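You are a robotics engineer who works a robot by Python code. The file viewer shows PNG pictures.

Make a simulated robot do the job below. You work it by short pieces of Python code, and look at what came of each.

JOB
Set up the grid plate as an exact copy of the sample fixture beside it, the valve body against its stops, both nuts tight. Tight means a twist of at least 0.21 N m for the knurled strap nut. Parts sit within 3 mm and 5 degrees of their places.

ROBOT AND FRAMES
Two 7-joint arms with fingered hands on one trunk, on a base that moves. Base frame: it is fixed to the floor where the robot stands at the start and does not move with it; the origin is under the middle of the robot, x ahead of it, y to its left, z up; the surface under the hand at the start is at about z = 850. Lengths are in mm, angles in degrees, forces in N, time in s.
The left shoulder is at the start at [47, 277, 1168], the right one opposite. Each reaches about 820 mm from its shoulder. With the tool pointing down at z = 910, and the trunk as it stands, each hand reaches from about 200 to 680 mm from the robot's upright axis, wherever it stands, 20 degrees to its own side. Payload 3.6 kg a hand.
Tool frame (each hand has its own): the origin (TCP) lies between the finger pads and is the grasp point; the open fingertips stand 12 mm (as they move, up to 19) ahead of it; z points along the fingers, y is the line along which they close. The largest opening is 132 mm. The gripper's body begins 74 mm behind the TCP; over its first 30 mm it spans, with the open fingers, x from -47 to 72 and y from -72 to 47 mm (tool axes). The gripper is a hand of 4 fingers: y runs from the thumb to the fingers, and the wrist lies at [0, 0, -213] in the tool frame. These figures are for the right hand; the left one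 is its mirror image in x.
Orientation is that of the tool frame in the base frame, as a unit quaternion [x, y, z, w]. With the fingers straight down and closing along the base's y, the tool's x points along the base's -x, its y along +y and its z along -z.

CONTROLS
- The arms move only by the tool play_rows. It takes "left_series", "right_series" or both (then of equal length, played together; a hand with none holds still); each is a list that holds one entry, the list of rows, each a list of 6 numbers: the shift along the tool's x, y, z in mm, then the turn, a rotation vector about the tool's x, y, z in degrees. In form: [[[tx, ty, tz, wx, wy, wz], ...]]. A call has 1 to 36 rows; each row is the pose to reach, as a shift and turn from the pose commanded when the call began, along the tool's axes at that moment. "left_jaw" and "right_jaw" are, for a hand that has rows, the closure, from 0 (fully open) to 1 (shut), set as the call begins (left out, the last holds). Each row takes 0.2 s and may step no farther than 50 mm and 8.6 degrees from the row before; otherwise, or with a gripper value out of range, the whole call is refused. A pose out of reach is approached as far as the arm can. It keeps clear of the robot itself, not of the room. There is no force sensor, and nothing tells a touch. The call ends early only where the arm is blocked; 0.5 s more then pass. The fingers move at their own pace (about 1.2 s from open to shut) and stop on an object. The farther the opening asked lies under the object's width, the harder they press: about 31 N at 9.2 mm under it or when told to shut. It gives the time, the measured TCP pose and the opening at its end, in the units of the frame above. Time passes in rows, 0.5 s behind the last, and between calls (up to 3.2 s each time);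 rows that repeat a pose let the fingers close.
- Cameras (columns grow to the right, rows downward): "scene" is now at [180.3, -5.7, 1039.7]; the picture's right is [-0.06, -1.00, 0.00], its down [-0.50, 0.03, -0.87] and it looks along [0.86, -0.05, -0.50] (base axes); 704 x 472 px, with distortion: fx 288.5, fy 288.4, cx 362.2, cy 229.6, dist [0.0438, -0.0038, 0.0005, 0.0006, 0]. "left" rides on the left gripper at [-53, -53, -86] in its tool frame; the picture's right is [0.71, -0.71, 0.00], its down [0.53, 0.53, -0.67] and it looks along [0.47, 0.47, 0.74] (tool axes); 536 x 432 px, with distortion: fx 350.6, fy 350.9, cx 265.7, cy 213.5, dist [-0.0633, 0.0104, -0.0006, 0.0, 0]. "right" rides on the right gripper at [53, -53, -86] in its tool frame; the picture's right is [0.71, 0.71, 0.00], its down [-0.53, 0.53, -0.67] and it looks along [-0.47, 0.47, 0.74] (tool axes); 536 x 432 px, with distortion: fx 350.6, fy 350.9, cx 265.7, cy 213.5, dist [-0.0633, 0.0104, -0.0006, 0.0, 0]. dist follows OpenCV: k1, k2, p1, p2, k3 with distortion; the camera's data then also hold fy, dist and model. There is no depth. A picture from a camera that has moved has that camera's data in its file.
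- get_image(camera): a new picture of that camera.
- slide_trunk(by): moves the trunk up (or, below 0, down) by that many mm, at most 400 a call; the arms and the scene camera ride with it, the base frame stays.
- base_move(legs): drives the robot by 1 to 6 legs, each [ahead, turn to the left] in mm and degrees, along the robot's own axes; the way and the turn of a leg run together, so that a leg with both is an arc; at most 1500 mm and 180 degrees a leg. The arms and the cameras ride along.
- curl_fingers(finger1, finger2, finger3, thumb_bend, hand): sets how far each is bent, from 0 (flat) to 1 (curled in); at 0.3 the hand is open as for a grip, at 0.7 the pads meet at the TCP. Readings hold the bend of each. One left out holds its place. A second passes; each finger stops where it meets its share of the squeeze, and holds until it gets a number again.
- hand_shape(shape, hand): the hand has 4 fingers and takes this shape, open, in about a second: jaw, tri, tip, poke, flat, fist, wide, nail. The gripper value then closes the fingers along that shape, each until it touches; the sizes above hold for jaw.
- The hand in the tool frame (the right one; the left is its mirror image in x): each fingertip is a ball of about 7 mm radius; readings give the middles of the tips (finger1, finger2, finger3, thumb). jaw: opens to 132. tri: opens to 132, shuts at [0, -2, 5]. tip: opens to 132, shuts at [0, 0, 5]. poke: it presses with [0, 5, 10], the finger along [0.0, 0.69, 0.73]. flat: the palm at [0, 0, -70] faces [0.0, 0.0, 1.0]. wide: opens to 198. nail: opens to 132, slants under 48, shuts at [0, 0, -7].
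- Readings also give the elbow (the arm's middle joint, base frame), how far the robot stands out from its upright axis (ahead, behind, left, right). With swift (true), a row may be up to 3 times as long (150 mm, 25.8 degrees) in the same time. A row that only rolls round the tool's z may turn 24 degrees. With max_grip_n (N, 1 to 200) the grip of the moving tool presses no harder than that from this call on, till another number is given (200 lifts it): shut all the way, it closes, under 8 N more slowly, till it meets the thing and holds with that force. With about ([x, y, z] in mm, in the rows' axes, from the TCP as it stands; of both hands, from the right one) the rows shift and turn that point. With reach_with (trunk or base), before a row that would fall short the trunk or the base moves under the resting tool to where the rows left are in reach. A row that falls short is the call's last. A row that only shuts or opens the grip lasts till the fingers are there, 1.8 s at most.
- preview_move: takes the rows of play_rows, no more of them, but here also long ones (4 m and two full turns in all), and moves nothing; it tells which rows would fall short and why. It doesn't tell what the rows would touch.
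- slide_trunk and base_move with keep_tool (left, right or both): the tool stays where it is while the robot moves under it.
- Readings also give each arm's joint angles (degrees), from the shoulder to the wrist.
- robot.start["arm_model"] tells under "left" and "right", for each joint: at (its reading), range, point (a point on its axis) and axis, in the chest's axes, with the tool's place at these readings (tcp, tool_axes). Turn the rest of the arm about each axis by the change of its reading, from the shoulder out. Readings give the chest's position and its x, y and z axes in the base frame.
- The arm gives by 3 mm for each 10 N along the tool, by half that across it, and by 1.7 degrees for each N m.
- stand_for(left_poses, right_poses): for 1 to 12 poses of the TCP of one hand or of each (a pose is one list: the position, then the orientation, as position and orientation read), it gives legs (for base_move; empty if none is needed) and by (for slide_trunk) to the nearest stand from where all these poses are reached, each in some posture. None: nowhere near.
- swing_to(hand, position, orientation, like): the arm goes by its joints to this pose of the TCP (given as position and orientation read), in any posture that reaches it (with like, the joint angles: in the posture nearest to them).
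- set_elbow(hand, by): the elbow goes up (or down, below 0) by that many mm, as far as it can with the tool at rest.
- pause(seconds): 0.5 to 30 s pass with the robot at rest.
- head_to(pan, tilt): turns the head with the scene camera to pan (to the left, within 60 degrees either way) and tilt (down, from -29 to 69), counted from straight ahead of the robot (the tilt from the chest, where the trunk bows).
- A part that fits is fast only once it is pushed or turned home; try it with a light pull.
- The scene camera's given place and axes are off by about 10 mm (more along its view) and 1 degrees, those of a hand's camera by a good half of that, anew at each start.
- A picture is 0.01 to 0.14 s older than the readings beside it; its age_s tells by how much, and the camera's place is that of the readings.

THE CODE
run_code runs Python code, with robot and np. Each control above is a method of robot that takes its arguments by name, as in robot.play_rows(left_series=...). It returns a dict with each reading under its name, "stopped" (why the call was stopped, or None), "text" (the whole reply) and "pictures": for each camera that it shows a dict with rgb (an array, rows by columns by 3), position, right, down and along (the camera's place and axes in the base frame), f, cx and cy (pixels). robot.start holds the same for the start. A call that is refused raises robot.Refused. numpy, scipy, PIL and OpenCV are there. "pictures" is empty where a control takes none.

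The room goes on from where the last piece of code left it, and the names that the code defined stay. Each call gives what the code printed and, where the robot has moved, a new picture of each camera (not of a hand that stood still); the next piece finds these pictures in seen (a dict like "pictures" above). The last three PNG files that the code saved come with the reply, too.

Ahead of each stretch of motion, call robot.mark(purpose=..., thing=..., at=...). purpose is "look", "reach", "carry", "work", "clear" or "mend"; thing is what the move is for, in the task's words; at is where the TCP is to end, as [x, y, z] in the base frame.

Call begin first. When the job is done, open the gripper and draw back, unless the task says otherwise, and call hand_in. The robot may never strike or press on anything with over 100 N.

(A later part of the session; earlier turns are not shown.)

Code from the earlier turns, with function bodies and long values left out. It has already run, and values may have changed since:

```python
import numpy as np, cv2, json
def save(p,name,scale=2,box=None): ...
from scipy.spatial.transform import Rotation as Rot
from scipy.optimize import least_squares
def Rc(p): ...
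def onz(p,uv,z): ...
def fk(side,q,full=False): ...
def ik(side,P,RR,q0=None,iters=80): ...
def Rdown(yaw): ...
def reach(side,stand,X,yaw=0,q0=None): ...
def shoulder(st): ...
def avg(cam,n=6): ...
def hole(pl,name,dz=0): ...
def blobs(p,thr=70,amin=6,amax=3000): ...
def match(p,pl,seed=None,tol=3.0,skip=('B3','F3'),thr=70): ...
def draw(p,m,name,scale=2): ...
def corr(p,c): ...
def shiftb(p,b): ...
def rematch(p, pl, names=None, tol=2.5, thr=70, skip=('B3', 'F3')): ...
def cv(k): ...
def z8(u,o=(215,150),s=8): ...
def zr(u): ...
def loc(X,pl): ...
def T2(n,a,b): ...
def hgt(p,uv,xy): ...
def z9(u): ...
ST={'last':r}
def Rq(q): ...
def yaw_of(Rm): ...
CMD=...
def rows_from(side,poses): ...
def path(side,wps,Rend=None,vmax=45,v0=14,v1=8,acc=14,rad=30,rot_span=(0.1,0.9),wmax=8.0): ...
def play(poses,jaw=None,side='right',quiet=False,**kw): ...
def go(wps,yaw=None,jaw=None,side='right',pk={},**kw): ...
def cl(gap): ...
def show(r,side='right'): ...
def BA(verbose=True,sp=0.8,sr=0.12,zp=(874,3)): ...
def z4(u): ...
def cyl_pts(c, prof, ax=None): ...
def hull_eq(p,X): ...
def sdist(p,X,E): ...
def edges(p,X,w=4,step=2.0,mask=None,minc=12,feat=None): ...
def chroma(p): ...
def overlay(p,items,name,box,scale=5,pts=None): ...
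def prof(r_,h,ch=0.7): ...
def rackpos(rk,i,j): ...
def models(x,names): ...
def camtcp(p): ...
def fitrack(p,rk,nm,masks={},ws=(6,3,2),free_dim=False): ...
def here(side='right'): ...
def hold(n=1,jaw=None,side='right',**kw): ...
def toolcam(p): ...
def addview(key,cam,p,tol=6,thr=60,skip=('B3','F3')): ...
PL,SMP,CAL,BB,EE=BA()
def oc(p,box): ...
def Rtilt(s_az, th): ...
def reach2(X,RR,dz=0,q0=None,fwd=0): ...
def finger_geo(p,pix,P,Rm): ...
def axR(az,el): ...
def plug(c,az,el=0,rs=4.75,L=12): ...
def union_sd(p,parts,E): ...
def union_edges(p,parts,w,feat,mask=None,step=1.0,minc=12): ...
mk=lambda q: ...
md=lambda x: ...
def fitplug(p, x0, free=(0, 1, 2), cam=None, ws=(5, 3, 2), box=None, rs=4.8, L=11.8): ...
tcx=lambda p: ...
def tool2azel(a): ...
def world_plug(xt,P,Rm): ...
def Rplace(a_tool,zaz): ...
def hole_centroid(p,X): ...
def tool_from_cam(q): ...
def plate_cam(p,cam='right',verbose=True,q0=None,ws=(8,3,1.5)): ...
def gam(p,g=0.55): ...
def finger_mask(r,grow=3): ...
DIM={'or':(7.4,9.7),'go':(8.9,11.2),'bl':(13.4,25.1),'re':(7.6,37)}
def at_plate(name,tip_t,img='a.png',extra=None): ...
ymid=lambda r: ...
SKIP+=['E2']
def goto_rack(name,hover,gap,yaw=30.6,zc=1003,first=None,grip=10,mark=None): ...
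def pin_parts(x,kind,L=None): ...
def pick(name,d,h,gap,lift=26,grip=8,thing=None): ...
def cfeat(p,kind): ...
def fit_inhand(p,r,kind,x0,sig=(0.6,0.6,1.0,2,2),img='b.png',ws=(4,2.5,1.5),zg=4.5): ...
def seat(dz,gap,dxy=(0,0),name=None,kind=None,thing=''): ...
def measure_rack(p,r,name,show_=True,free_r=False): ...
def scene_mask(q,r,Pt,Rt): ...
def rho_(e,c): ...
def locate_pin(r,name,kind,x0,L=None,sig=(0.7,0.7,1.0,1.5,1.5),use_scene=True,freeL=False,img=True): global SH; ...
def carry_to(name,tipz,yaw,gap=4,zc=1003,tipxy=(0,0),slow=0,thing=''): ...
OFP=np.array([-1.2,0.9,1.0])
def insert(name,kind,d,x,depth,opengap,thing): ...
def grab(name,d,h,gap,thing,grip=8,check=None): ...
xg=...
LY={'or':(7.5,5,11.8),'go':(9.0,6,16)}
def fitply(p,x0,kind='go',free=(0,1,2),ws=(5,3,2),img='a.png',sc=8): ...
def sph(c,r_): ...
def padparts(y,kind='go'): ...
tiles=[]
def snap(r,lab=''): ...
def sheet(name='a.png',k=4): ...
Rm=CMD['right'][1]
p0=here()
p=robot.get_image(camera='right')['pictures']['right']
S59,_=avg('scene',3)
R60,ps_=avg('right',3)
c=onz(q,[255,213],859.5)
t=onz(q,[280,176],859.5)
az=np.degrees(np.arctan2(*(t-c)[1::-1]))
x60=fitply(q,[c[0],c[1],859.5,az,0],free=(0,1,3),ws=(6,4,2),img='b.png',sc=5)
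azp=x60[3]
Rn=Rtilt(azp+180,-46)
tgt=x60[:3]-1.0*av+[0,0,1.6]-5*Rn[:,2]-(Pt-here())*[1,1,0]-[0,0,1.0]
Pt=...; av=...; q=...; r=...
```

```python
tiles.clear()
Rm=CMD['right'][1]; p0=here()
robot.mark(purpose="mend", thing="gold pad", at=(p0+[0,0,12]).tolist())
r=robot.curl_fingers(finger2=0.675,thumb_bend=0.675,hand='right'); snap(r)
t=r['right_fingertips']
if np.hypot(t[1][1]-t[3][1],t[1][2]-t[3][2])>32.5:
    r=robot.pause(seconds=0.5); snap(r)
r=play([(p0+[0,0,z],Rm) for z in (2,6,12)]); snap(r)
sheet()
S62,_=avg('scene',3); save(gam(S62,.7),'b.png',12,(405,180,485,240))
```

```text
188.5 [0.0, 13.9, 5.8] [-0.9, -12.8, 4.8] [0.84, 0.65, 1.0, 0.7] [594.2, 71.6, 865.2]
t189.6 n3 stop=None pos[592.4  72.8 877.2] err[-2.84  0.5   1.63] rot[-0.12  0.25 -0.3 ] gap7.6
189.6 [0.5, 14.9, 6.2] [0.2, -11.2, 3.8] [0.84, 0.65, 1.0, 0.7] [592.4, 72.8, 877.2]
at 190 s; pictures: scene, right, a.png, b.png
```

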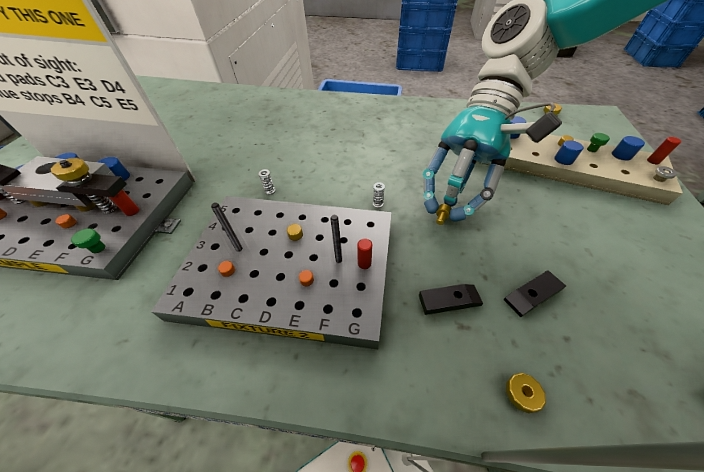

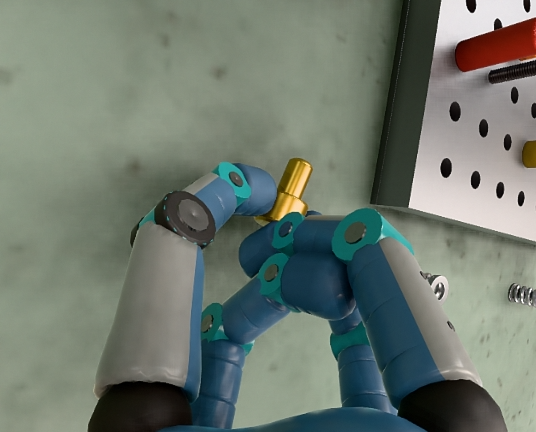

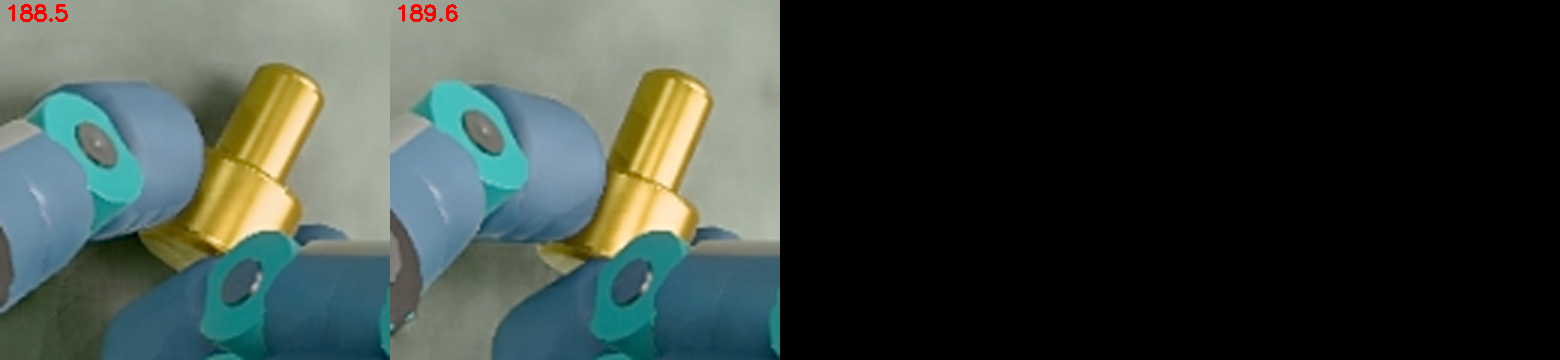

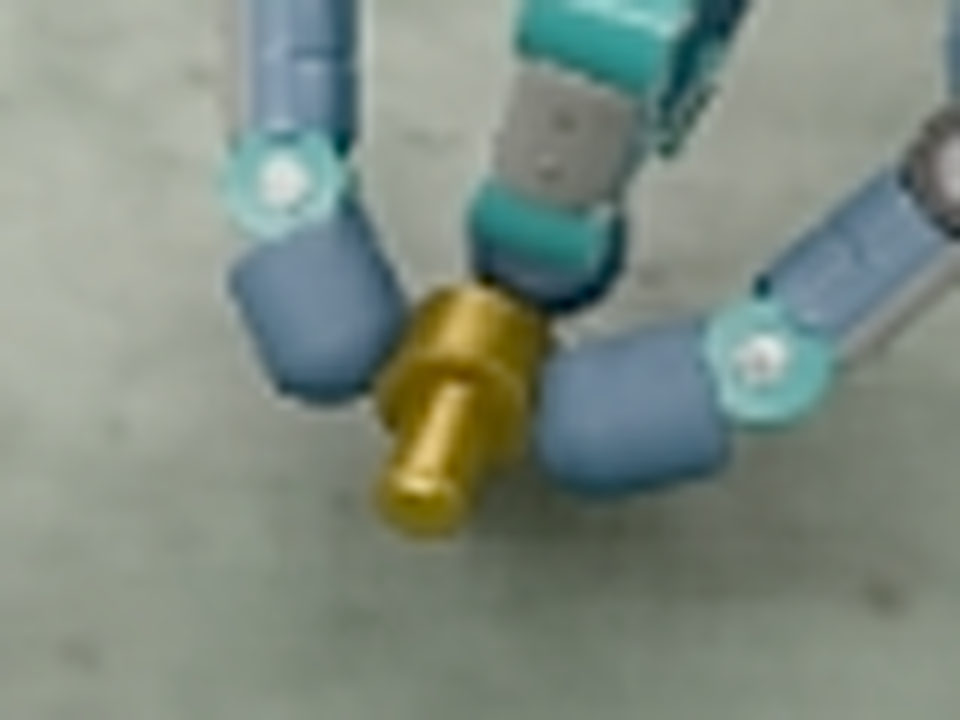

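```python
def fit_tilted(x0,img=True,ws=(6,3,1.5),sig=(1.5,1.5,1.5,10,10)):
    # x: head centre in the tool frame, az/el of the shank in the tool frame
    p,_=avg('right',2); tc=toolcam(p); x=np.array(x0,float); x0=x.copy()
    im=p['rgb'].astype(int); fing=cv2.dilate((im[...,2]>im[...,0]+10).astype(np.uint8),np.ones((7,7),np.uint8))
    mk=lambda u:not fing[int(round(u[1])),int(round(u[0]))]
    for w in ws:
        E=union_edges(tc,padparts(x),w,chroma(p),mk)
        s=least_squares(lambda v:np.r_[rho_(union_sd(tc,padparts(v),E),.4),(v-x0)/sig],x); x=s.x
    a=axR(x[3],x[4])[:,2]; tip=x[:3]+a*(LY['go'][1]+LY['go'][2])
    print('in tool',x,'axis',a,'tip',tip,'n',len(E),'med',np.median(np.abs(union_sd(tc,padparts(x),E))).round(2))
    if img: overlay(gam(tc,.7),padparts(x),'a.png',(225,140,335,250),7,E)
    return x,a,tip,p
xt,at,tip_t,R63=fit_tilted([-1,1.5,3.5,-10,46])
S63,_=avg('scene',4); qs,ms=plate_cam(S63,'scene'); q=corr(R63,CAL['right']); Pt,Rt=tool_from_cam(q)
overlay(gam(qs,.7),[Pt+X@Rt.T for X in padparts(xt)],'b.png',(420,190,470,235),16)
r=robot.pause(seconds=0.5); show(r); ST['last']=r
```

```text
in tool [-0.26  1.22  4.95 -8.1  49.96] axis [ 0.64 -0.09  0.77] tip [13.43 -0.73 21.41] n 98 med 0.08
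28 holes med 0.06 cam corr [ 0.2   0.34 -0.55  0.01  0.01 -0.02] bias -0.05
[[-10.3, -0.2, -12.9], [0.5, 14.9, 6.2], [17.7, 0.3, -38.3], [0.2, -11.2, 3.8]] [0.84, 0.64, 1.0, 0.7] [49.8, 63.4, -89.1, 85.4, 134.8, -58.3, -28.1]
at 190 s; pictures: scene, a.png, b.png
```

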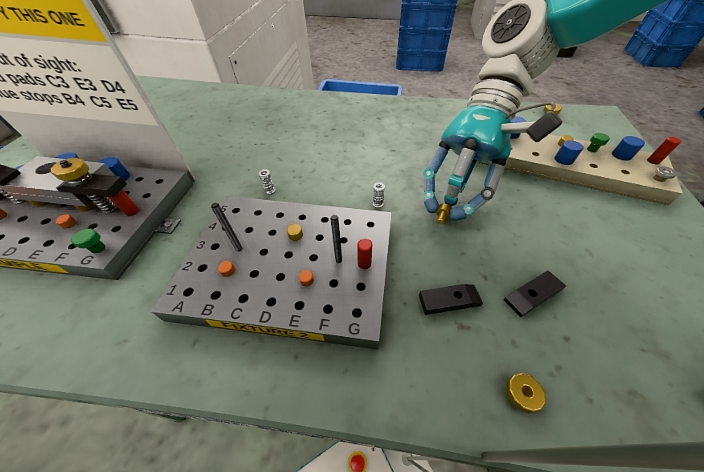

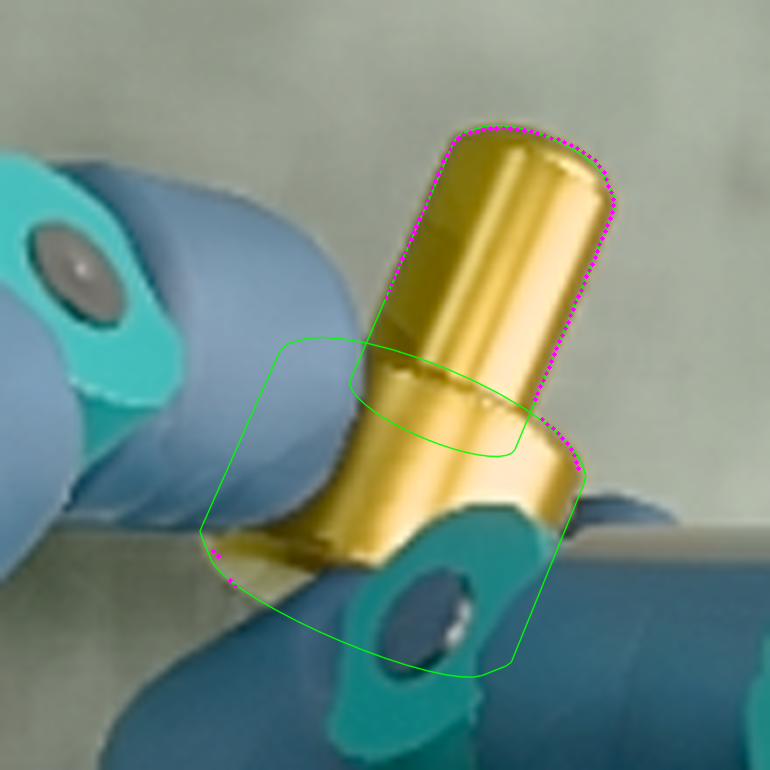

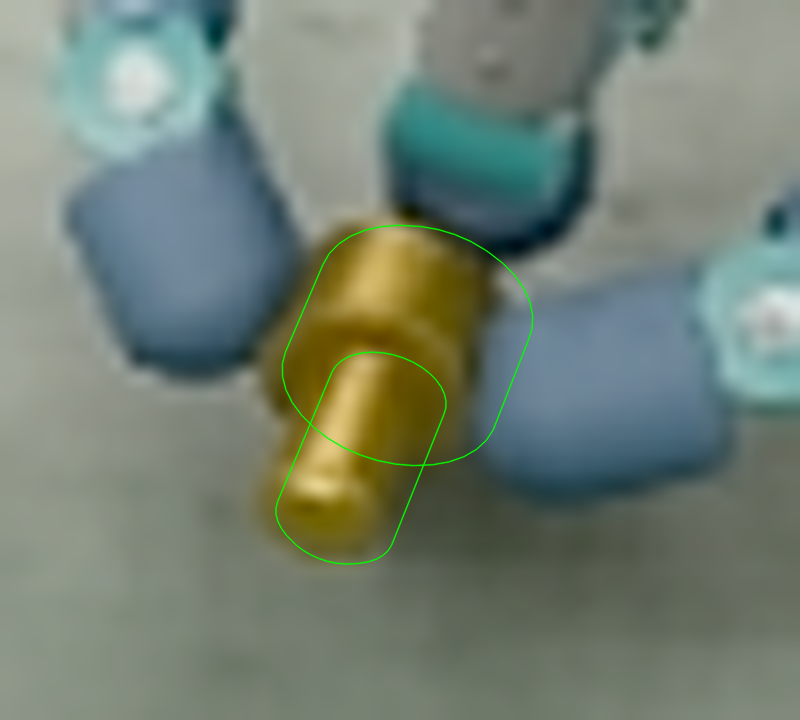

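```python
def fing_pts(e,rho,zt=5.):
    e=np.array(e,float); z=np.array([0,0,1.])
    J=[(e*35+z*-76,11),(e*(41+0.33*(rho-7))+z*-32,10.5),(e*(rho+12.5-0.08*(rho-7))+z*-10,9.5),(e*rho+z*zt,8.3)]
    return chain(J)
def chain(J):
    return np.array([np.r_[np.array(a)+(np.array(b)-a)*s,ra+(rb-ra)*s] for (a,ra),(b,rb) in zip(J[:-1],J[1:]) for s in np.linspace(0,1,10)])
EX,EY=np.array([1.,0,0]),np.array([0,1.,0])
F1T=chain([([35,0,-76],11),([35,0,-33],10.5),([9.3,0,-18],9.5),([-10,0,-13],8.3)])
CAMB=np.array([[53,-53,-92,22.],[45,-45,-110,15]])
def hand4(rho): return np.vstack([fing_pts(e,rho) for e in (EX,EY,-EX,-EY)]+[CAMB])
def hand2(rho): return np.vstack([fing_pts(EY,rho),fing_pts(-EY,rho),F1T,CAMB])
OBS={'B3':(4,74),'F3':(4,74),'B2':(7.4,9.7),'E2':(7.4,9.7),'G3':(7.6,37),'D4':(9,11.6)}
def clear(H,P,Rm,skip=()):
    W=P+H[:,:3]@Rm.T; out={}
    for n,(r_,h) in OBS.items():
        if n in skip: continue
        c=hole(PL,n); dr=np.linalg.norm(W[:,:2]-c[:2],axis=1)-r_; dz=W[:,2]-c[2]-h
        d=np.where((dr<0)&(dz<0),np.maximum(dr,dz),np.hypot(np.maximum(dr,0),np.maximum(dz,0)))-H[:,3]; out[n]=round(float(d.min()),1)
    out['plate']=round(float((W[:,2]-H[:,3]).min()-PL[2]),1)
    return dict(sorted(out.items(),key=lambda kv:kv[1])[:3])
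for zaz in (10,25,35,45,55):
    Rf=Rplace(at,zaz); P=hole(PL,'C3',-7)-Rf@tip_t
    print(zaz,clear(hand2(14),P,Rf),clear(hand2(21),P,Rf),reach2(P,Rf))
```

```text
10 {'B3': -0.6, 'plate': 4.6, 'B2': 12.8} {'B3': -4.6, 'plate': 4.0, 'B2': 11.9} (array([  79.78,    4.03, -111.58,   94.86,   47.53,  -90.24,   68.29]), np.float64(0.029454684978718754))
25 {'plate': 4.6, 'B3': 4.7, 'B2': 11.0} {'B3': 0.6, 'plate': 4.0, 'D4': 7.7} (array([  76.4 ,    9.94, -111.21,  102.72,   34.59,  -88.57,   57.9 ]), np.float64(0.0020223514924588857))
35 {'plate': 4.6, 'B3': 7.3, 'D4': 9.1} {'B3': 3.5, 'plate': 4.0, 'D4': 4.3} (array([  73.81,   14.54, -110.68,  107.13,   26.3 ,  -85.83,   49.48]), np.float64(0.27184833339638087))
45 {'plate': 4.6, 'D4': 6.1, 'B3': 9.3} {'D4': 1.1, 'plate': 4.0, 'B3': 6.7} (array([  70.98,   19.53, -109.66,  110.58,   18.9 ,  -81.36,   39.9 ]), np.float64(0.10163799518159952))
55 {'G3': 1.0, 'D4': 3.8, 'plate': 4.6} {'D4': -0.9, 'G3': 1.0, 'plate': 4.0} (array([  68.02,   24.77, -108.01,  113.07,   13.01,  -74.97,   29.5 ]), np.float64(0.044541570501496416))
at 190 s; pictures: none, as the robot has not moved
```

```python
Rf=Rplace(at,33); tgt=hole(PL,'C3',5)-Rf@tip_t-OFP; p=here()
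ps=path('right',[[p[0]-5,p[1]+5,985],[tgt[0]+5,tgt[1]-45,1005],[tgt[0]+2,tgt[1]-5,990],tgt],Rf,rad=[45,40,20],rot_span=(.12,.72),v0=6,v1=4,acc=7,vmax=36,wmax=7)
print(len(ps),[list(clear(hand2(14),P,R_).items())[0] for P,R_ in ps[6:]])
pv=robot.preview_move(right_series=[rows_from('right',ps)]); print(pv['text'][:300])
if 'every row' in pv['text']:
    robot.mark(purpose="carry", thing="gold pad", at=tgt.tolist())
    r=play(ps); show(r)
    xt2,at2,tip2,R64=fit_tilted(xt,sig=(.7,.7,.7,4,4))
```

```text
22 [('plate', 95.2), ('plate', 98.8), ('F3', 84.4), ('F3', 70.5), ('F3', 58.7), ('F3', 50.2), ('F3', 46.4), ('F3', 42.8), ('F3', 42.5), ('F3', 46.8), ('B3', 50.4), ('B3', 19.1), ('B3', 8.8), ('B3', 8.0), ('B3', 7.4), ('B3', 7.1)]
every row is in reach
right fingertips at the last pose, as now bent (base frame): [[486.0, 285.0, 921.0], [483.0, 303.0, 901.0], [453.0, 268.0, 924.0], [493.0, 279.0, 901.0]]
t194.8 n22 stop=None pos[487.3 286.6 904.2] err[-0.53 -0.18  0.03] rot[-0.1  -0.05 -0.12] gap7.1
[[-10.3, -0.2, -12.9], [0.5, 14.9, 6.2], [17.7, 0.3, -38.3], [0.2, -10.8, 4.4]] [0.83, 0.64, 1.0, 0.7] [78.1, 13.1, -112.0, 108.2, 30.9, -86.4, 53.9]
in tool [-0.42  1.75  5.25 -9.49 48.18] axis [ 0.66 -0.11  0.75] tip [13.72 -0.62 21.27] n 100 med 0.21
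at 195 s; pictures: scene, right, a.png
```

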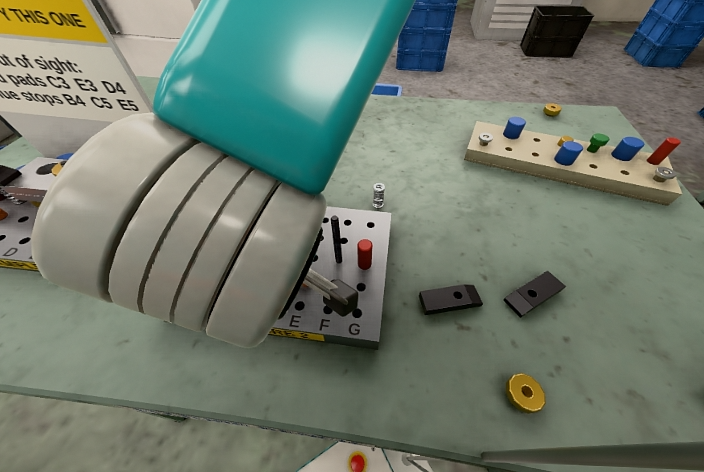

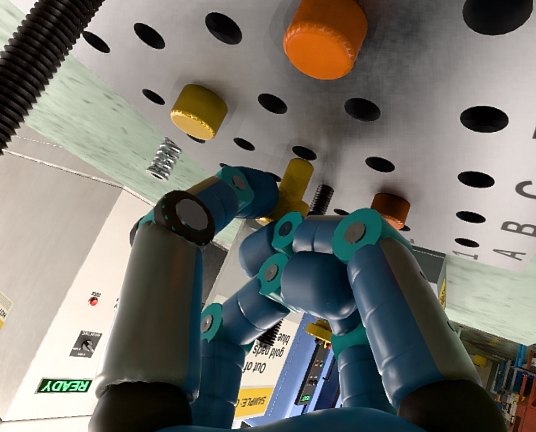

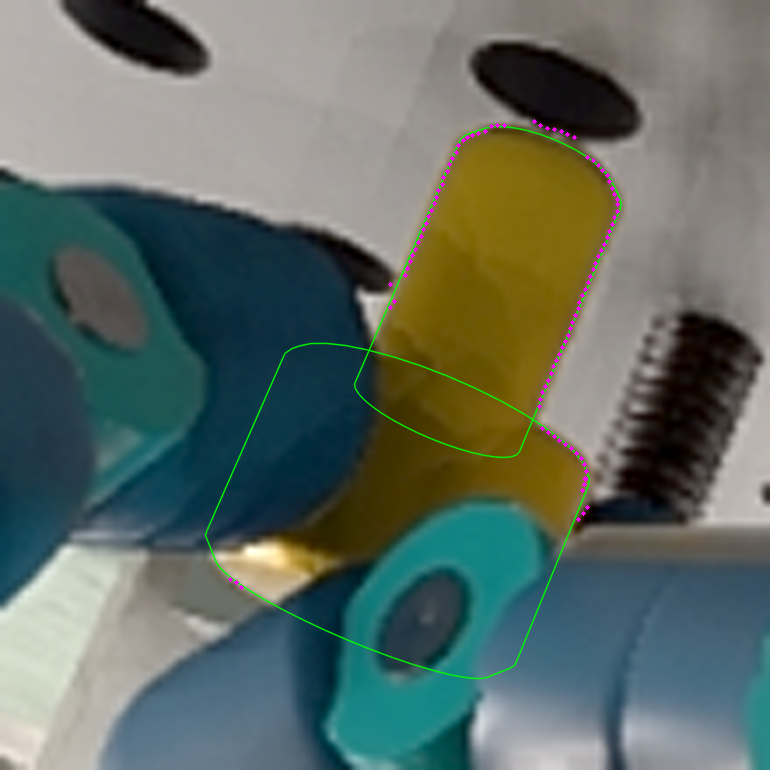

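```python
tip_m=(tip_t+tip2)/2+[0,0.15,0]; at_m=(at+at2)/2
d,p,q=at_plate('C3',tip_m,img=None); Pt,Rt=tool_from_cam(q); print('axis world',Rt@at_m, 'view dir',(hole(PL,'C3')-q['position'])/np.linalg.norm(hole(PL,'C3')-q['position']))
overlay(gam(q,.7),[cyl_pts(hole(PL,'C3'),[(5,0)])]+[Pt+X@Rt.T for X in padparts(xt2)],'a.png',(250,130,340,230),9)
```

```text
18 holes med 0.14 cam corr [-0.76  0.54  0.11 -0.14  0.11  0.22] bias 0.15
tip-hole [-0.91  0.24  4.47] tool-cmd [-1.87  0.93  0.48] tilt [30.92 20.22]
axis world [-0.01 -0.01 -1.  ] view dir [ 0.46  0.79 -0.41]
at 195 s; pictures: a.png
```

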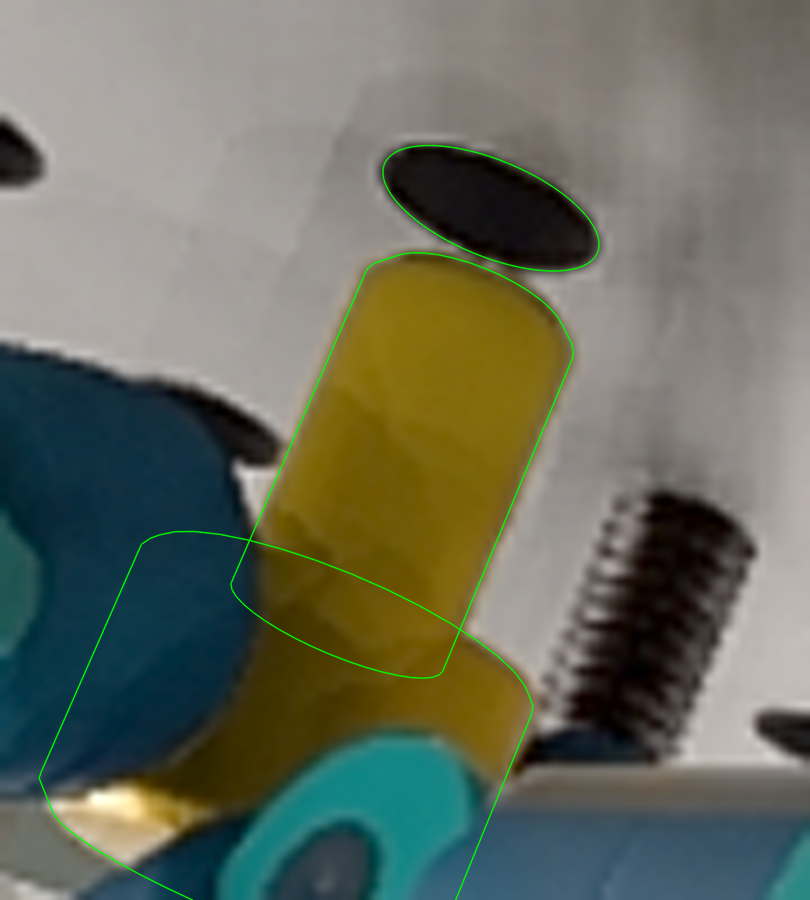

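```python
Rm=CMD['right'][1]; p=here()-np.r_[d[:2],0]; h=d[2]
robot.mark(purpose="carry", thing="gold pad", at=(p+[0,0,-h-7]).tolist())
r=play([(p+[0,0,z],Rm) for z in (-(h-2.5),-(h-0.8),-(h+0.7),-(h+2.0),-(h+3.3))]); show(r)
d,pp,q=at_plate('C3',tip_m,img=None); Pt,Rt=tool_from_cam(q)
overlay(gam(q,.7),[cyl_pts(hole(PL,'C3'),[(5,0)])]+[Pt+X@Rt.T for X in padparts(xt2)],'a.png',(240,130,340,240),8)
```

```text
t196.0 n5 stop=None pos[488.  286.6 896.4] err[-0.74  0.06 -0.  ] rot[-0.23  0.03 -0.14] gap7.2
[[-10.3, -0.2, -12.9], [0.5, 14.9, 6.2], [17.7, 0.3, -38.3], [0.2, -11.3, 4.1]] [0.83, 0.64, 1.0, 0.7] [77.3, 13.0, -112.5, 107.2, 30.2, -85.7, 53.8]
13 holes med 0.13 cam corr [ 0.94 -1.27  1.61 -0.15  0.12  0.21] bias 0.16
tip-hole [ 0.97 -0.32 -2.75] tool-cmd [-0.87  0.65  1.03] tilt [30.88 20.14]
at 196 s; pictures: scene, right, a.png
```

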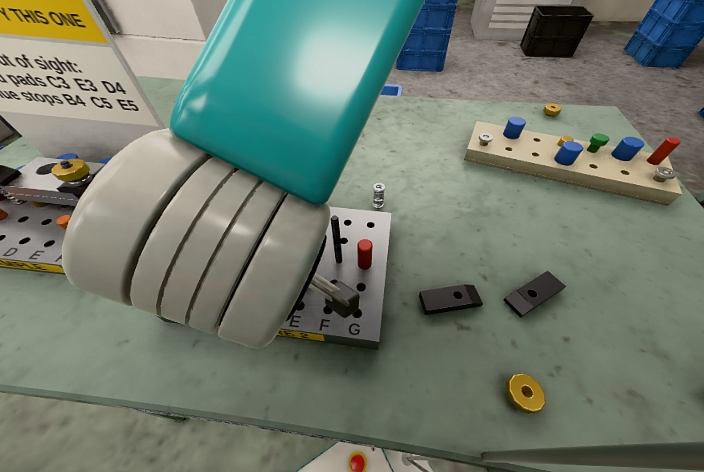

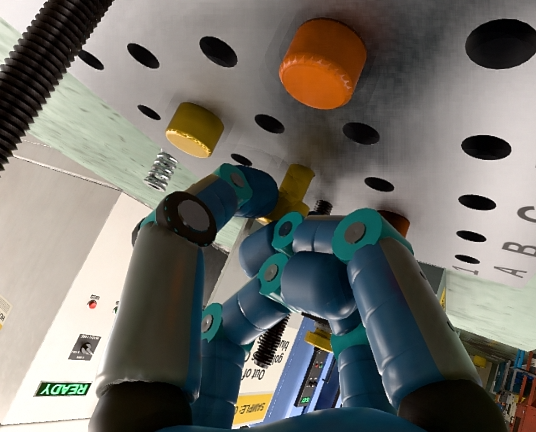

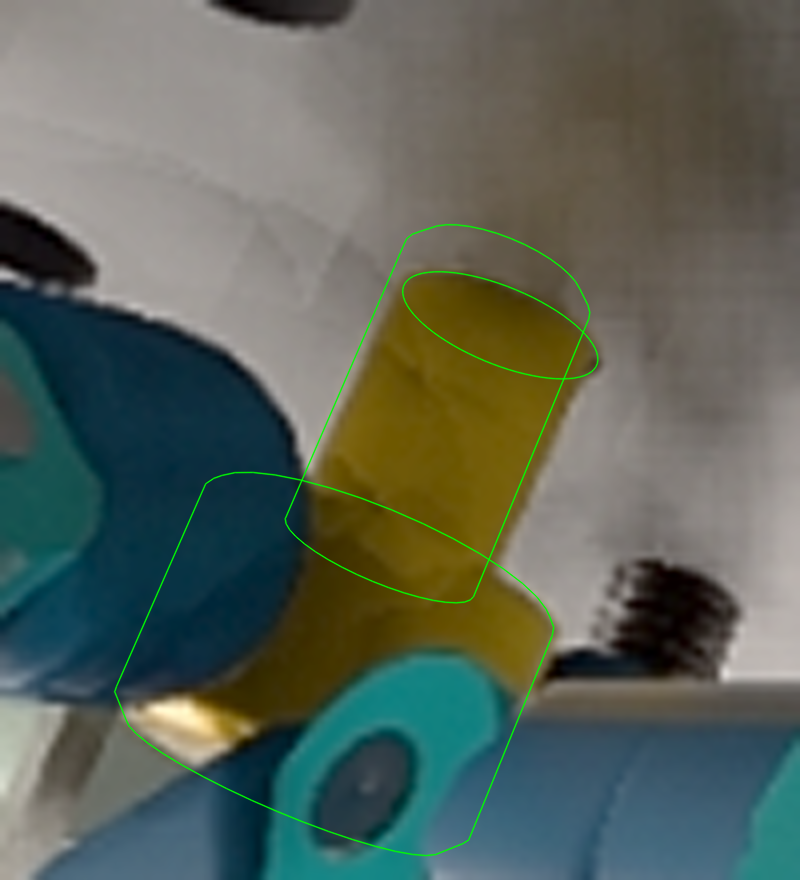

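```python
Rm=CMD['right'][1]; p=here()
r=play([(p+[-0.5,0.15,-2.7],Rm),(p+[-0.7,0.2,-5.3],Rm)])
robot.mark(purpose="clear", thing="gold pad", at=here().tolist())
r=robot.curl_fingers(finger2=0.615,thumb_bend=0.615,hand='right'); ST['last']=r; show(r)
SKIP.append('C3'); OBS['C3']=(9,11.6)
pp,_=avg('right',2); q,m=plate_cam(pp)
overlay(gam(q,.7),[cyl_pts(hole(PL,'C3'),prof(*DIM['go'],1.0))[::2]],'a.png',(230,130,350,250),7)
```

```text
t196.9 n2 stop=None pos[486.9 286.1 892.8] err[-1.14 -0.64  1.7 ] rot[-0.23  0.03 -0.14] gap9.1
[[-10.3, -0.2, -12.9], [-0.2, 22.0, 5.3], [17.7, 0.3, -38.3], [-0.2, -21.2, 4.8]] [0.83, 0.61, 1.0, 0.61] [76.6, 12.5, -112.9, 106.3, 29.6, -85.4, 53.9]
13 holes med 0.14 cam corr [ 0.35  0.12  0.88 -0.13  0.15  0.15] bias 0.16
at 198 s; pictures: scene, right, a.png
```

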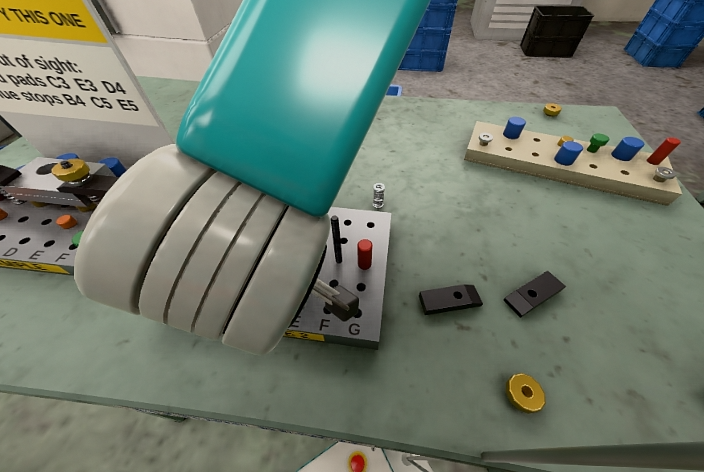

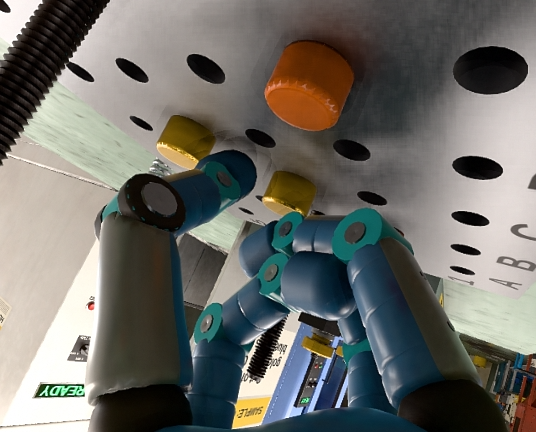

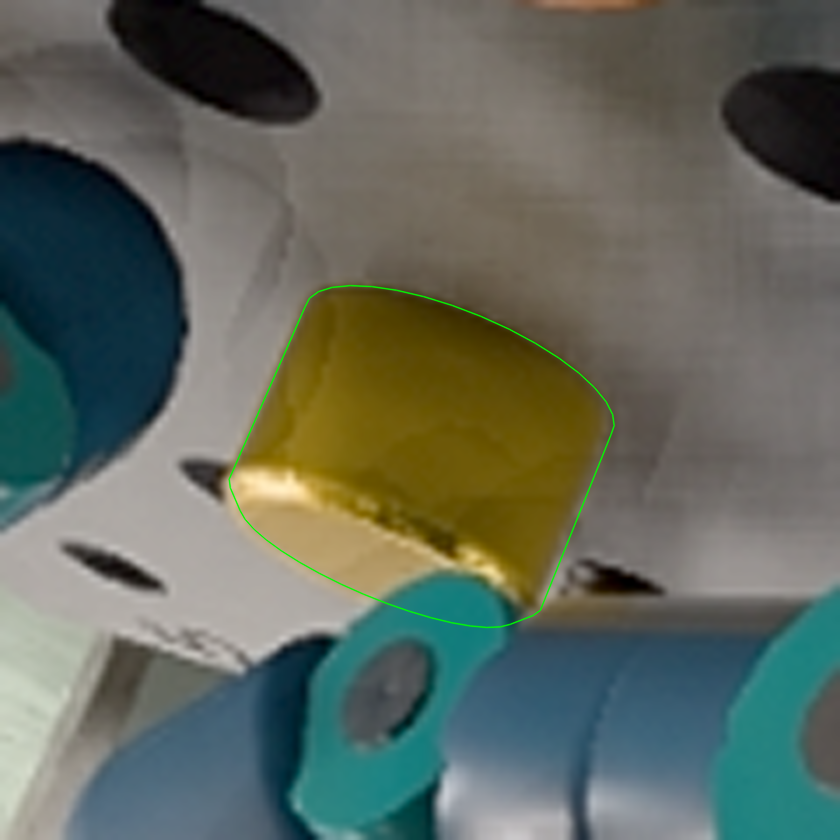

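```python
p=here()
robot.mark(purpose="clear", thing="gold pad", at=[p[0]+10,p[1]-25,1000])
Rh=Rot.from_rotvec(Rot.from_matrix(Rdown(30.6)@CMD['right'][1].T).as_rotvec()*0.12).as_matrix()@CMD['right'][1]
ps=path('right',[[p[0]+1,p[1]-2,965],[p[0]+12,p[1]-25,1005]],Rh,rad=25,rot_span=(.65,1),v0=6,v1=25,acc=10)
print([list(clear(hand2(22),P,R_).items())[0] for P,R_ in ps])
r=play(ps)
r=goto_rack('gold3',55,32,first=[],grip=20,mark='gold pad'); show(r)
pa,_=avg('right',2); d,rk=measure_rack(pa,r,'gold3')
```

```text
[('B3', 2.5), ('B3', 2.9), ('B3', 3.6), ('B3', 28.1), ('B3', 55.0)]
t199.5 n5 stop=None pos[ 498.4  261.3 1007. ] err[-1.64 -0.44  2.  ] rot[ 0.18 -0.04  0.12] gap14.6
t202.8 n15 stop=None pos[ 767.6 -120.5  927.9] err[-4.24  0.27  0.4 ] rot[0.   0.   0.14] gap31.4
[[22.8, -0.7, 5.0], [-0.2, 22.0, 5.3], [-22.2, 0.1, 5.5], [0.5, -22.0, 4.5]] [0.6, 0.61, 0.61, 0.61] [78.2, 88.7, -123.0, 97.9, 100.1, -39.9, -66.7]
rack [737.62 -72.63 874.45 -14.39   5.51] med 0.29 {'blue2': 50, 'blue1': 57, 'gold3': 60, 'or1': 10, 'red1': 56, 'gold1': 0, 'gold2': 87} own [-0.14  0.08] rel [  1.78   0.31 -54.08] cam-cmd [-3.46 -1.77  1.03]
at 203 s; pictures: scene, right, a.png
```

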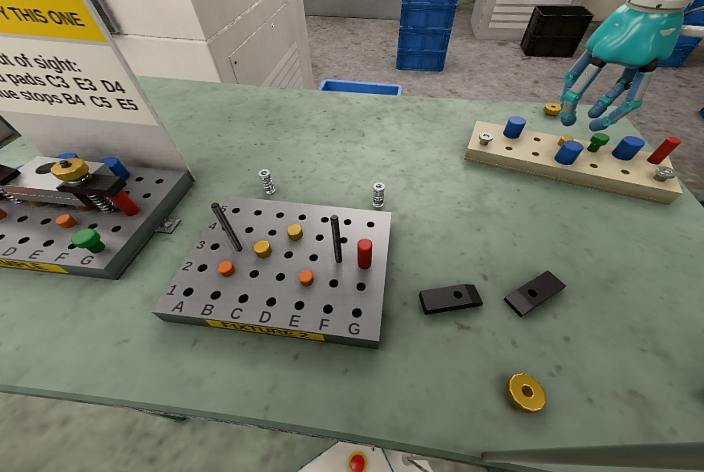

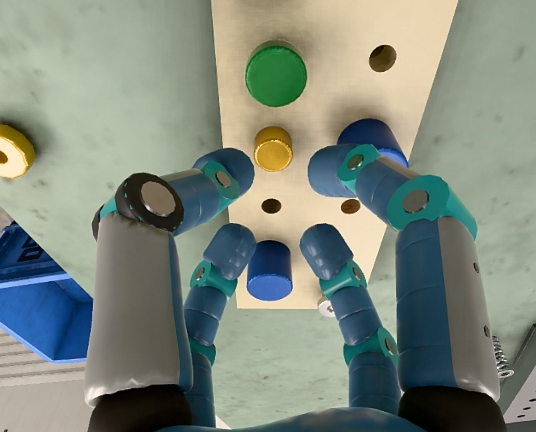

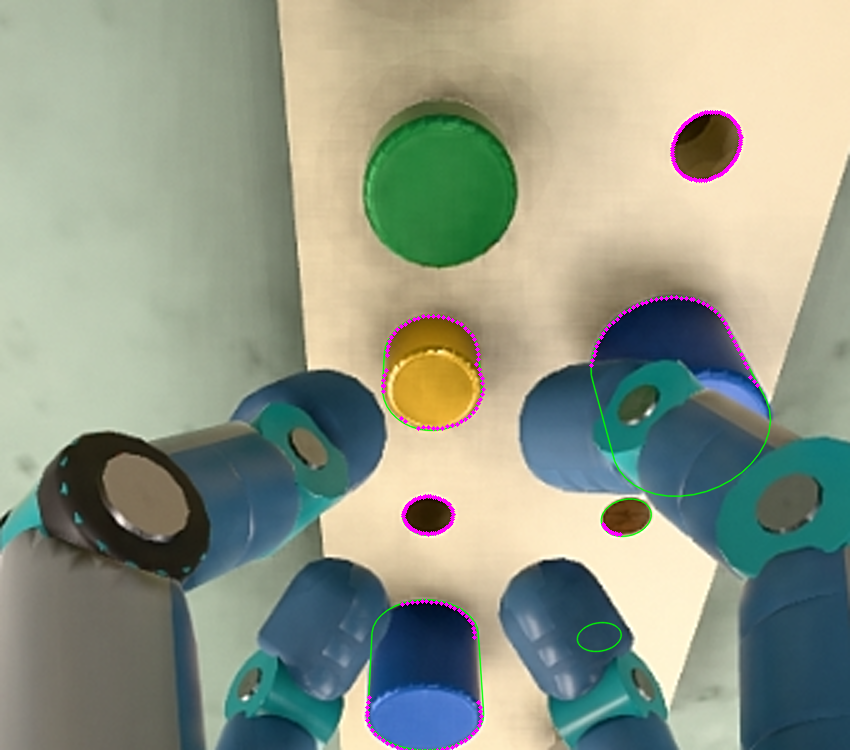

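```python
tiles.clear()
r=grab('gold3',d,12.2,9,'gold pad',grip=20,check=13.6)
if r is not None:
    snap(r); sheet()
```

```text
t204.1 n5 stop=None pos[ 771.4 -120.6  886. ] err[-2.22 -0.14  0.38] rot[-0.11 -0.03  0.  ] gap31.4
rack [737.36 -71.87 873.7  -14.39   5.52] med 0.3 {'blue2': 13, 'blue1': 90, 'gold3': 83, 'or1': 36, 'red1': 63, 'gold1': 0, 'gold2': 108} own [-0.06  0.32] rel [ -0.63  -0.43 -13.04] cam-cmd [-3.01 -0.34  1.11]
t205.2 n1 stop=None pos[ 771.3 -120.7  886.2] err[-2.32 -0.24  0.58] rot[-0.11 -0.03  0.14] gap21.0
[[13.0, -0.1, 3.4], [0.4, 12.9, 2.5], [-13.3, -0.2, 2.8], [0.1, -13.1, 3.8]] [0.68, 0.68, 0.68, 0.64] [72.0, 83.1, -122.1, 92.5, 101.1, -34.8, -67.2]
205.2 [0.4, 12.9, 2.5] [0.1, -13.1, 3.8] [0.68, 0.68, 0.68, 0.64] [771.3, -120.7, 886.2]
at 205 s; pictures: scene, right, a.png
```

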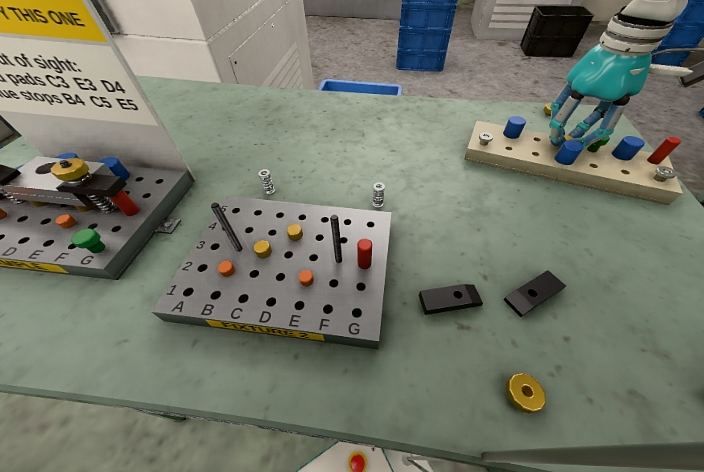

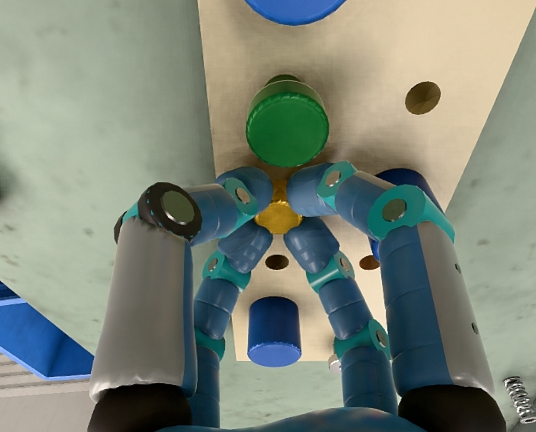

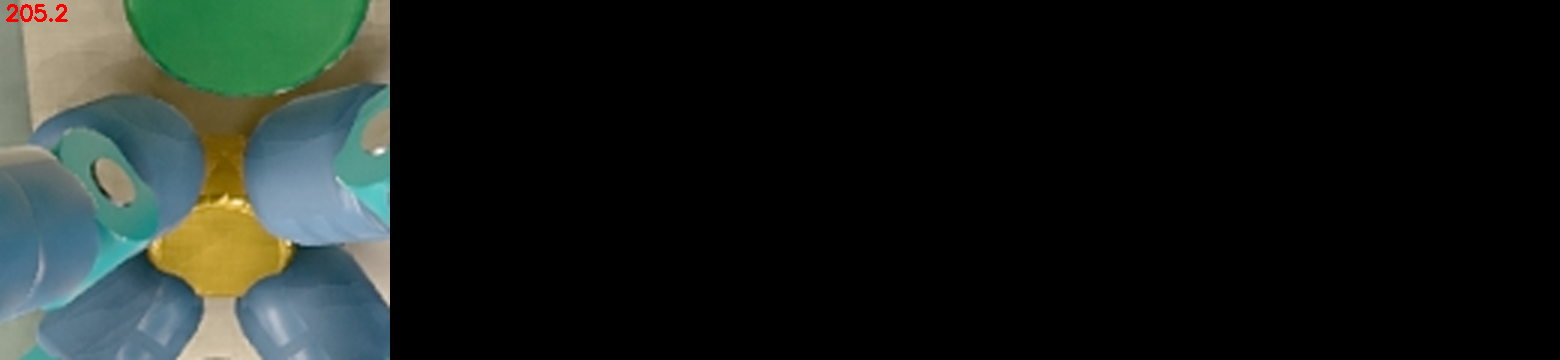

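```python
print(xg)
p,_=avg('right',3); r=ST['last']
x,tip=fit_inhand(p,r,'go',[0,0,-1.5,0,0],sig=(.6,.6,3,2,2),img='a.png')
```

```text
None
NO EDGES
at 205 s; pictures: none, as the robot has not moved
```

```python
x,tip=fit_inhand(p,r,'go',[0,0,10.5,0,0],sig=(.6,.6,3,2,2),img='a.png',ws=(6,3,1.5))
print('top z',x[2]-11.6,'tips z',[t[2] for t in r['right_fingertips']])
for yaw in (135,-45,45):
    Rf=Rdown(yaw); P=hole(PL,'E3',15)
    print(yaw,clear(hand4(13),P,Rf),clear(hand4(19),P,Rf),reach2(P,Rf))
```

```text
in hand [-0.13 -0.04 12.65 -0.63  1.13] tip [-0.3   0.28 28.64] n 54 med 0.41
top z 1.0476213341400733 tips z [3.4, 2.5, 2.8, 3.8]
135 {'plate': 1.7, 'D4': 5.7, 'E2': 6.2} {'D4': 1.5, 'plate': 1.7, 'E2': 5.2} (array([  90.41,   24.73, -118.72,  104.35,   79.02,  -45.26,  -86.21]), np.float64(0.013485084972964896))
-45 {'plate': 1.7, 'D4': 5.7, 'E2': 6.2} {'D4': 1.5, 'plate': 1.7, 'E2': 5.2} (array([  75.4 ,   30.5 , -101.47,  104.66,   70.61,  -62.56,   88.01]), np.float64(0.015368243669577926))
45 {'plate': 1.7, 'D4': 5.7, 'E2': 6.2} {'D4': 1.5, 'plate': 1.7, 'E2': 5.2} (array([  82.28,   28.52, -109.33,  104.55,   74.33,  -54.99,    0.82]), np.float64(0.005045220231086674))
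at 205 s; pictures: a.png
```

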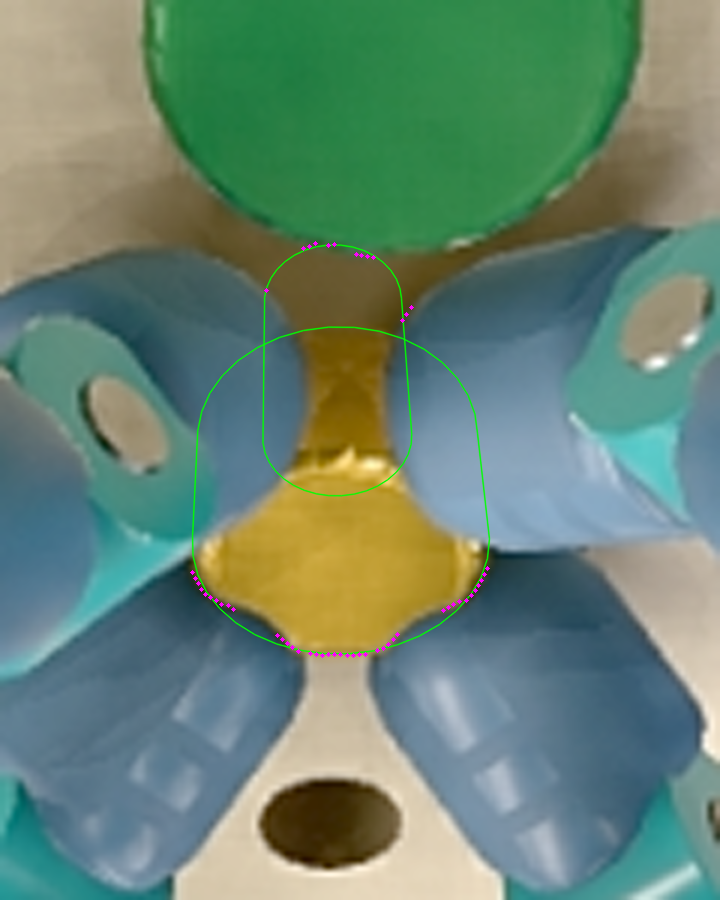

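```python
tiles.clear(); Rm=CMD['right'][1]; p0=here()
robot.mark(purpose="carry", thing="gold pad", at=(p0+[0,0,11]).tolist())
r=play([(p0+[0,0,z],Rm) for z in (4,11)]); show(r); p=snap(r)
p,_=avg('right',3)
x2,tip=fit_inhand(p,r,'go',x,sig=(.6,.6,3,2,2),img='a.png',ws=(5,3,1.5))
```

```text
t206.0 n2 stop=None pos[ 772.  -121.   897.5] err[-1.62 -0.54  0.88] rot[-0.08 -0.14  0.  ] gap21.0
[[13.0, -0.1, 3.4], [0.4, 12.9, 2.5], [-13.3, -0.2, 2.8], [0.1, -13.1, 3.8]] [0.68, 0.68, 0.68, 0.64] [73.2, 84.8, -121.7, 93.9, 100.7, -36.3, -67.1]
206.0 [0.4, 12.9, 2.5] [0.1, -13.1, 3.8] [0.68, 0.68, 0.68, 0.64] [772.0, -121.0, 897.5]
in hand [-0.24  0.63 12.99 -0.93  4.65] tip [-0.5   1.93 28.94] n 72 med 0.36
at 206 s; pictures: scene, right, a.png
```

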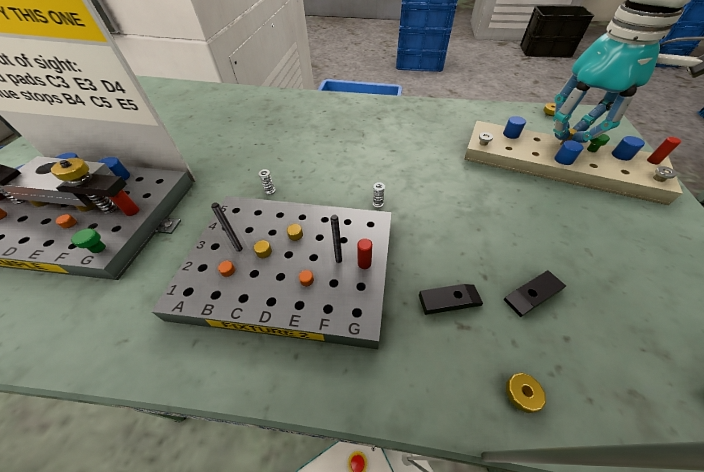

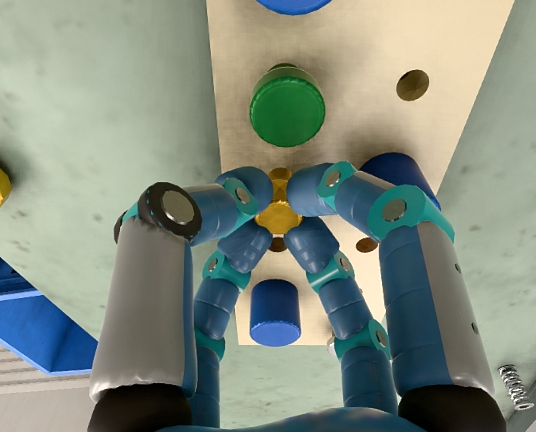

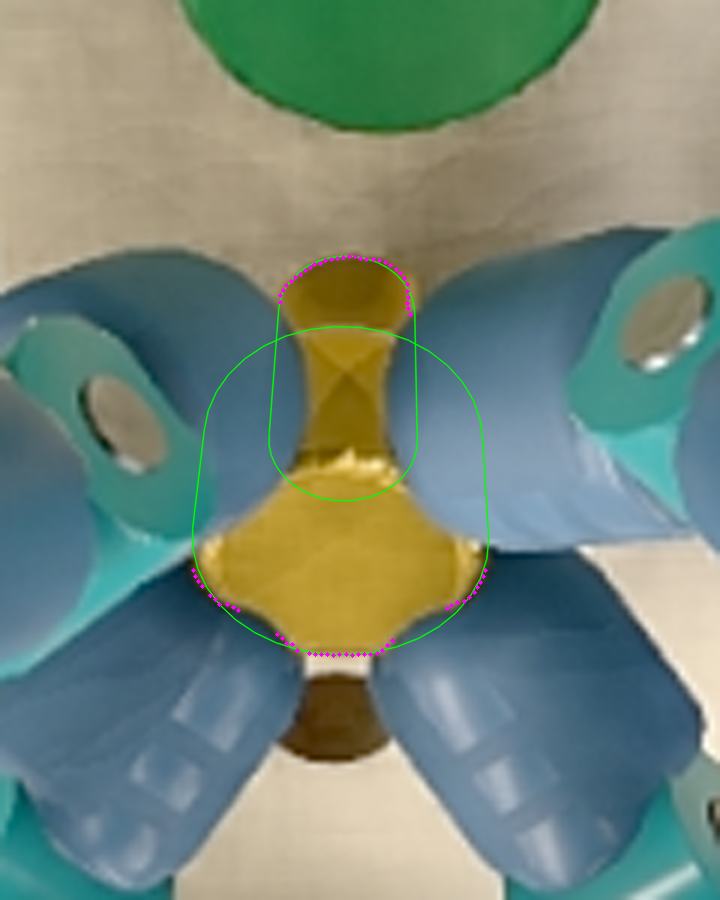

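```python
r=carry_to('E3',28.8,135,gap=4.5,slow=1,thing='gold pad'); show(r)
d,xe3=locate_pin(r,'E3','go',[0,0,12.8,0,0])
```

```text
t211.5 n25 stop=None pos[489.  228.8 908.6] err[-2.03 -0.88  1.14] rot[ 0.    0.   -0.18] gap20.4
[[13.0, -0.1, 3.4], [0.4, 12.9, 2.5], [-13.3, -0.2, 2.8], [0.1, -13.1, 3.8]] [0.68, 0.68, 0.67, 0.64] [86.7, 29.5, -110.7, 107.6, 77.0, -53.7, -87.8]
17 holes med 0.11 cam corr [-1.16 -0.6  -0.93 -0.09 -0.02 -0.  ] bias 0.26
19 holes med 0.06 cam corr [-0.03  0.26 -0.56  0.01  0.03 -0.04] bias -0.04
in hand [-0.06 -0.03 13.87  0.55 -0.21 16.  ] tip [ 0.09 -0.09 29.87] n 77 22 tip-hole [ 1.19 -0.03  3.99] tool-cmd [-0.06  0.91  1.55]
at 211 s; pictures: scene, right, a.png, b.png
```

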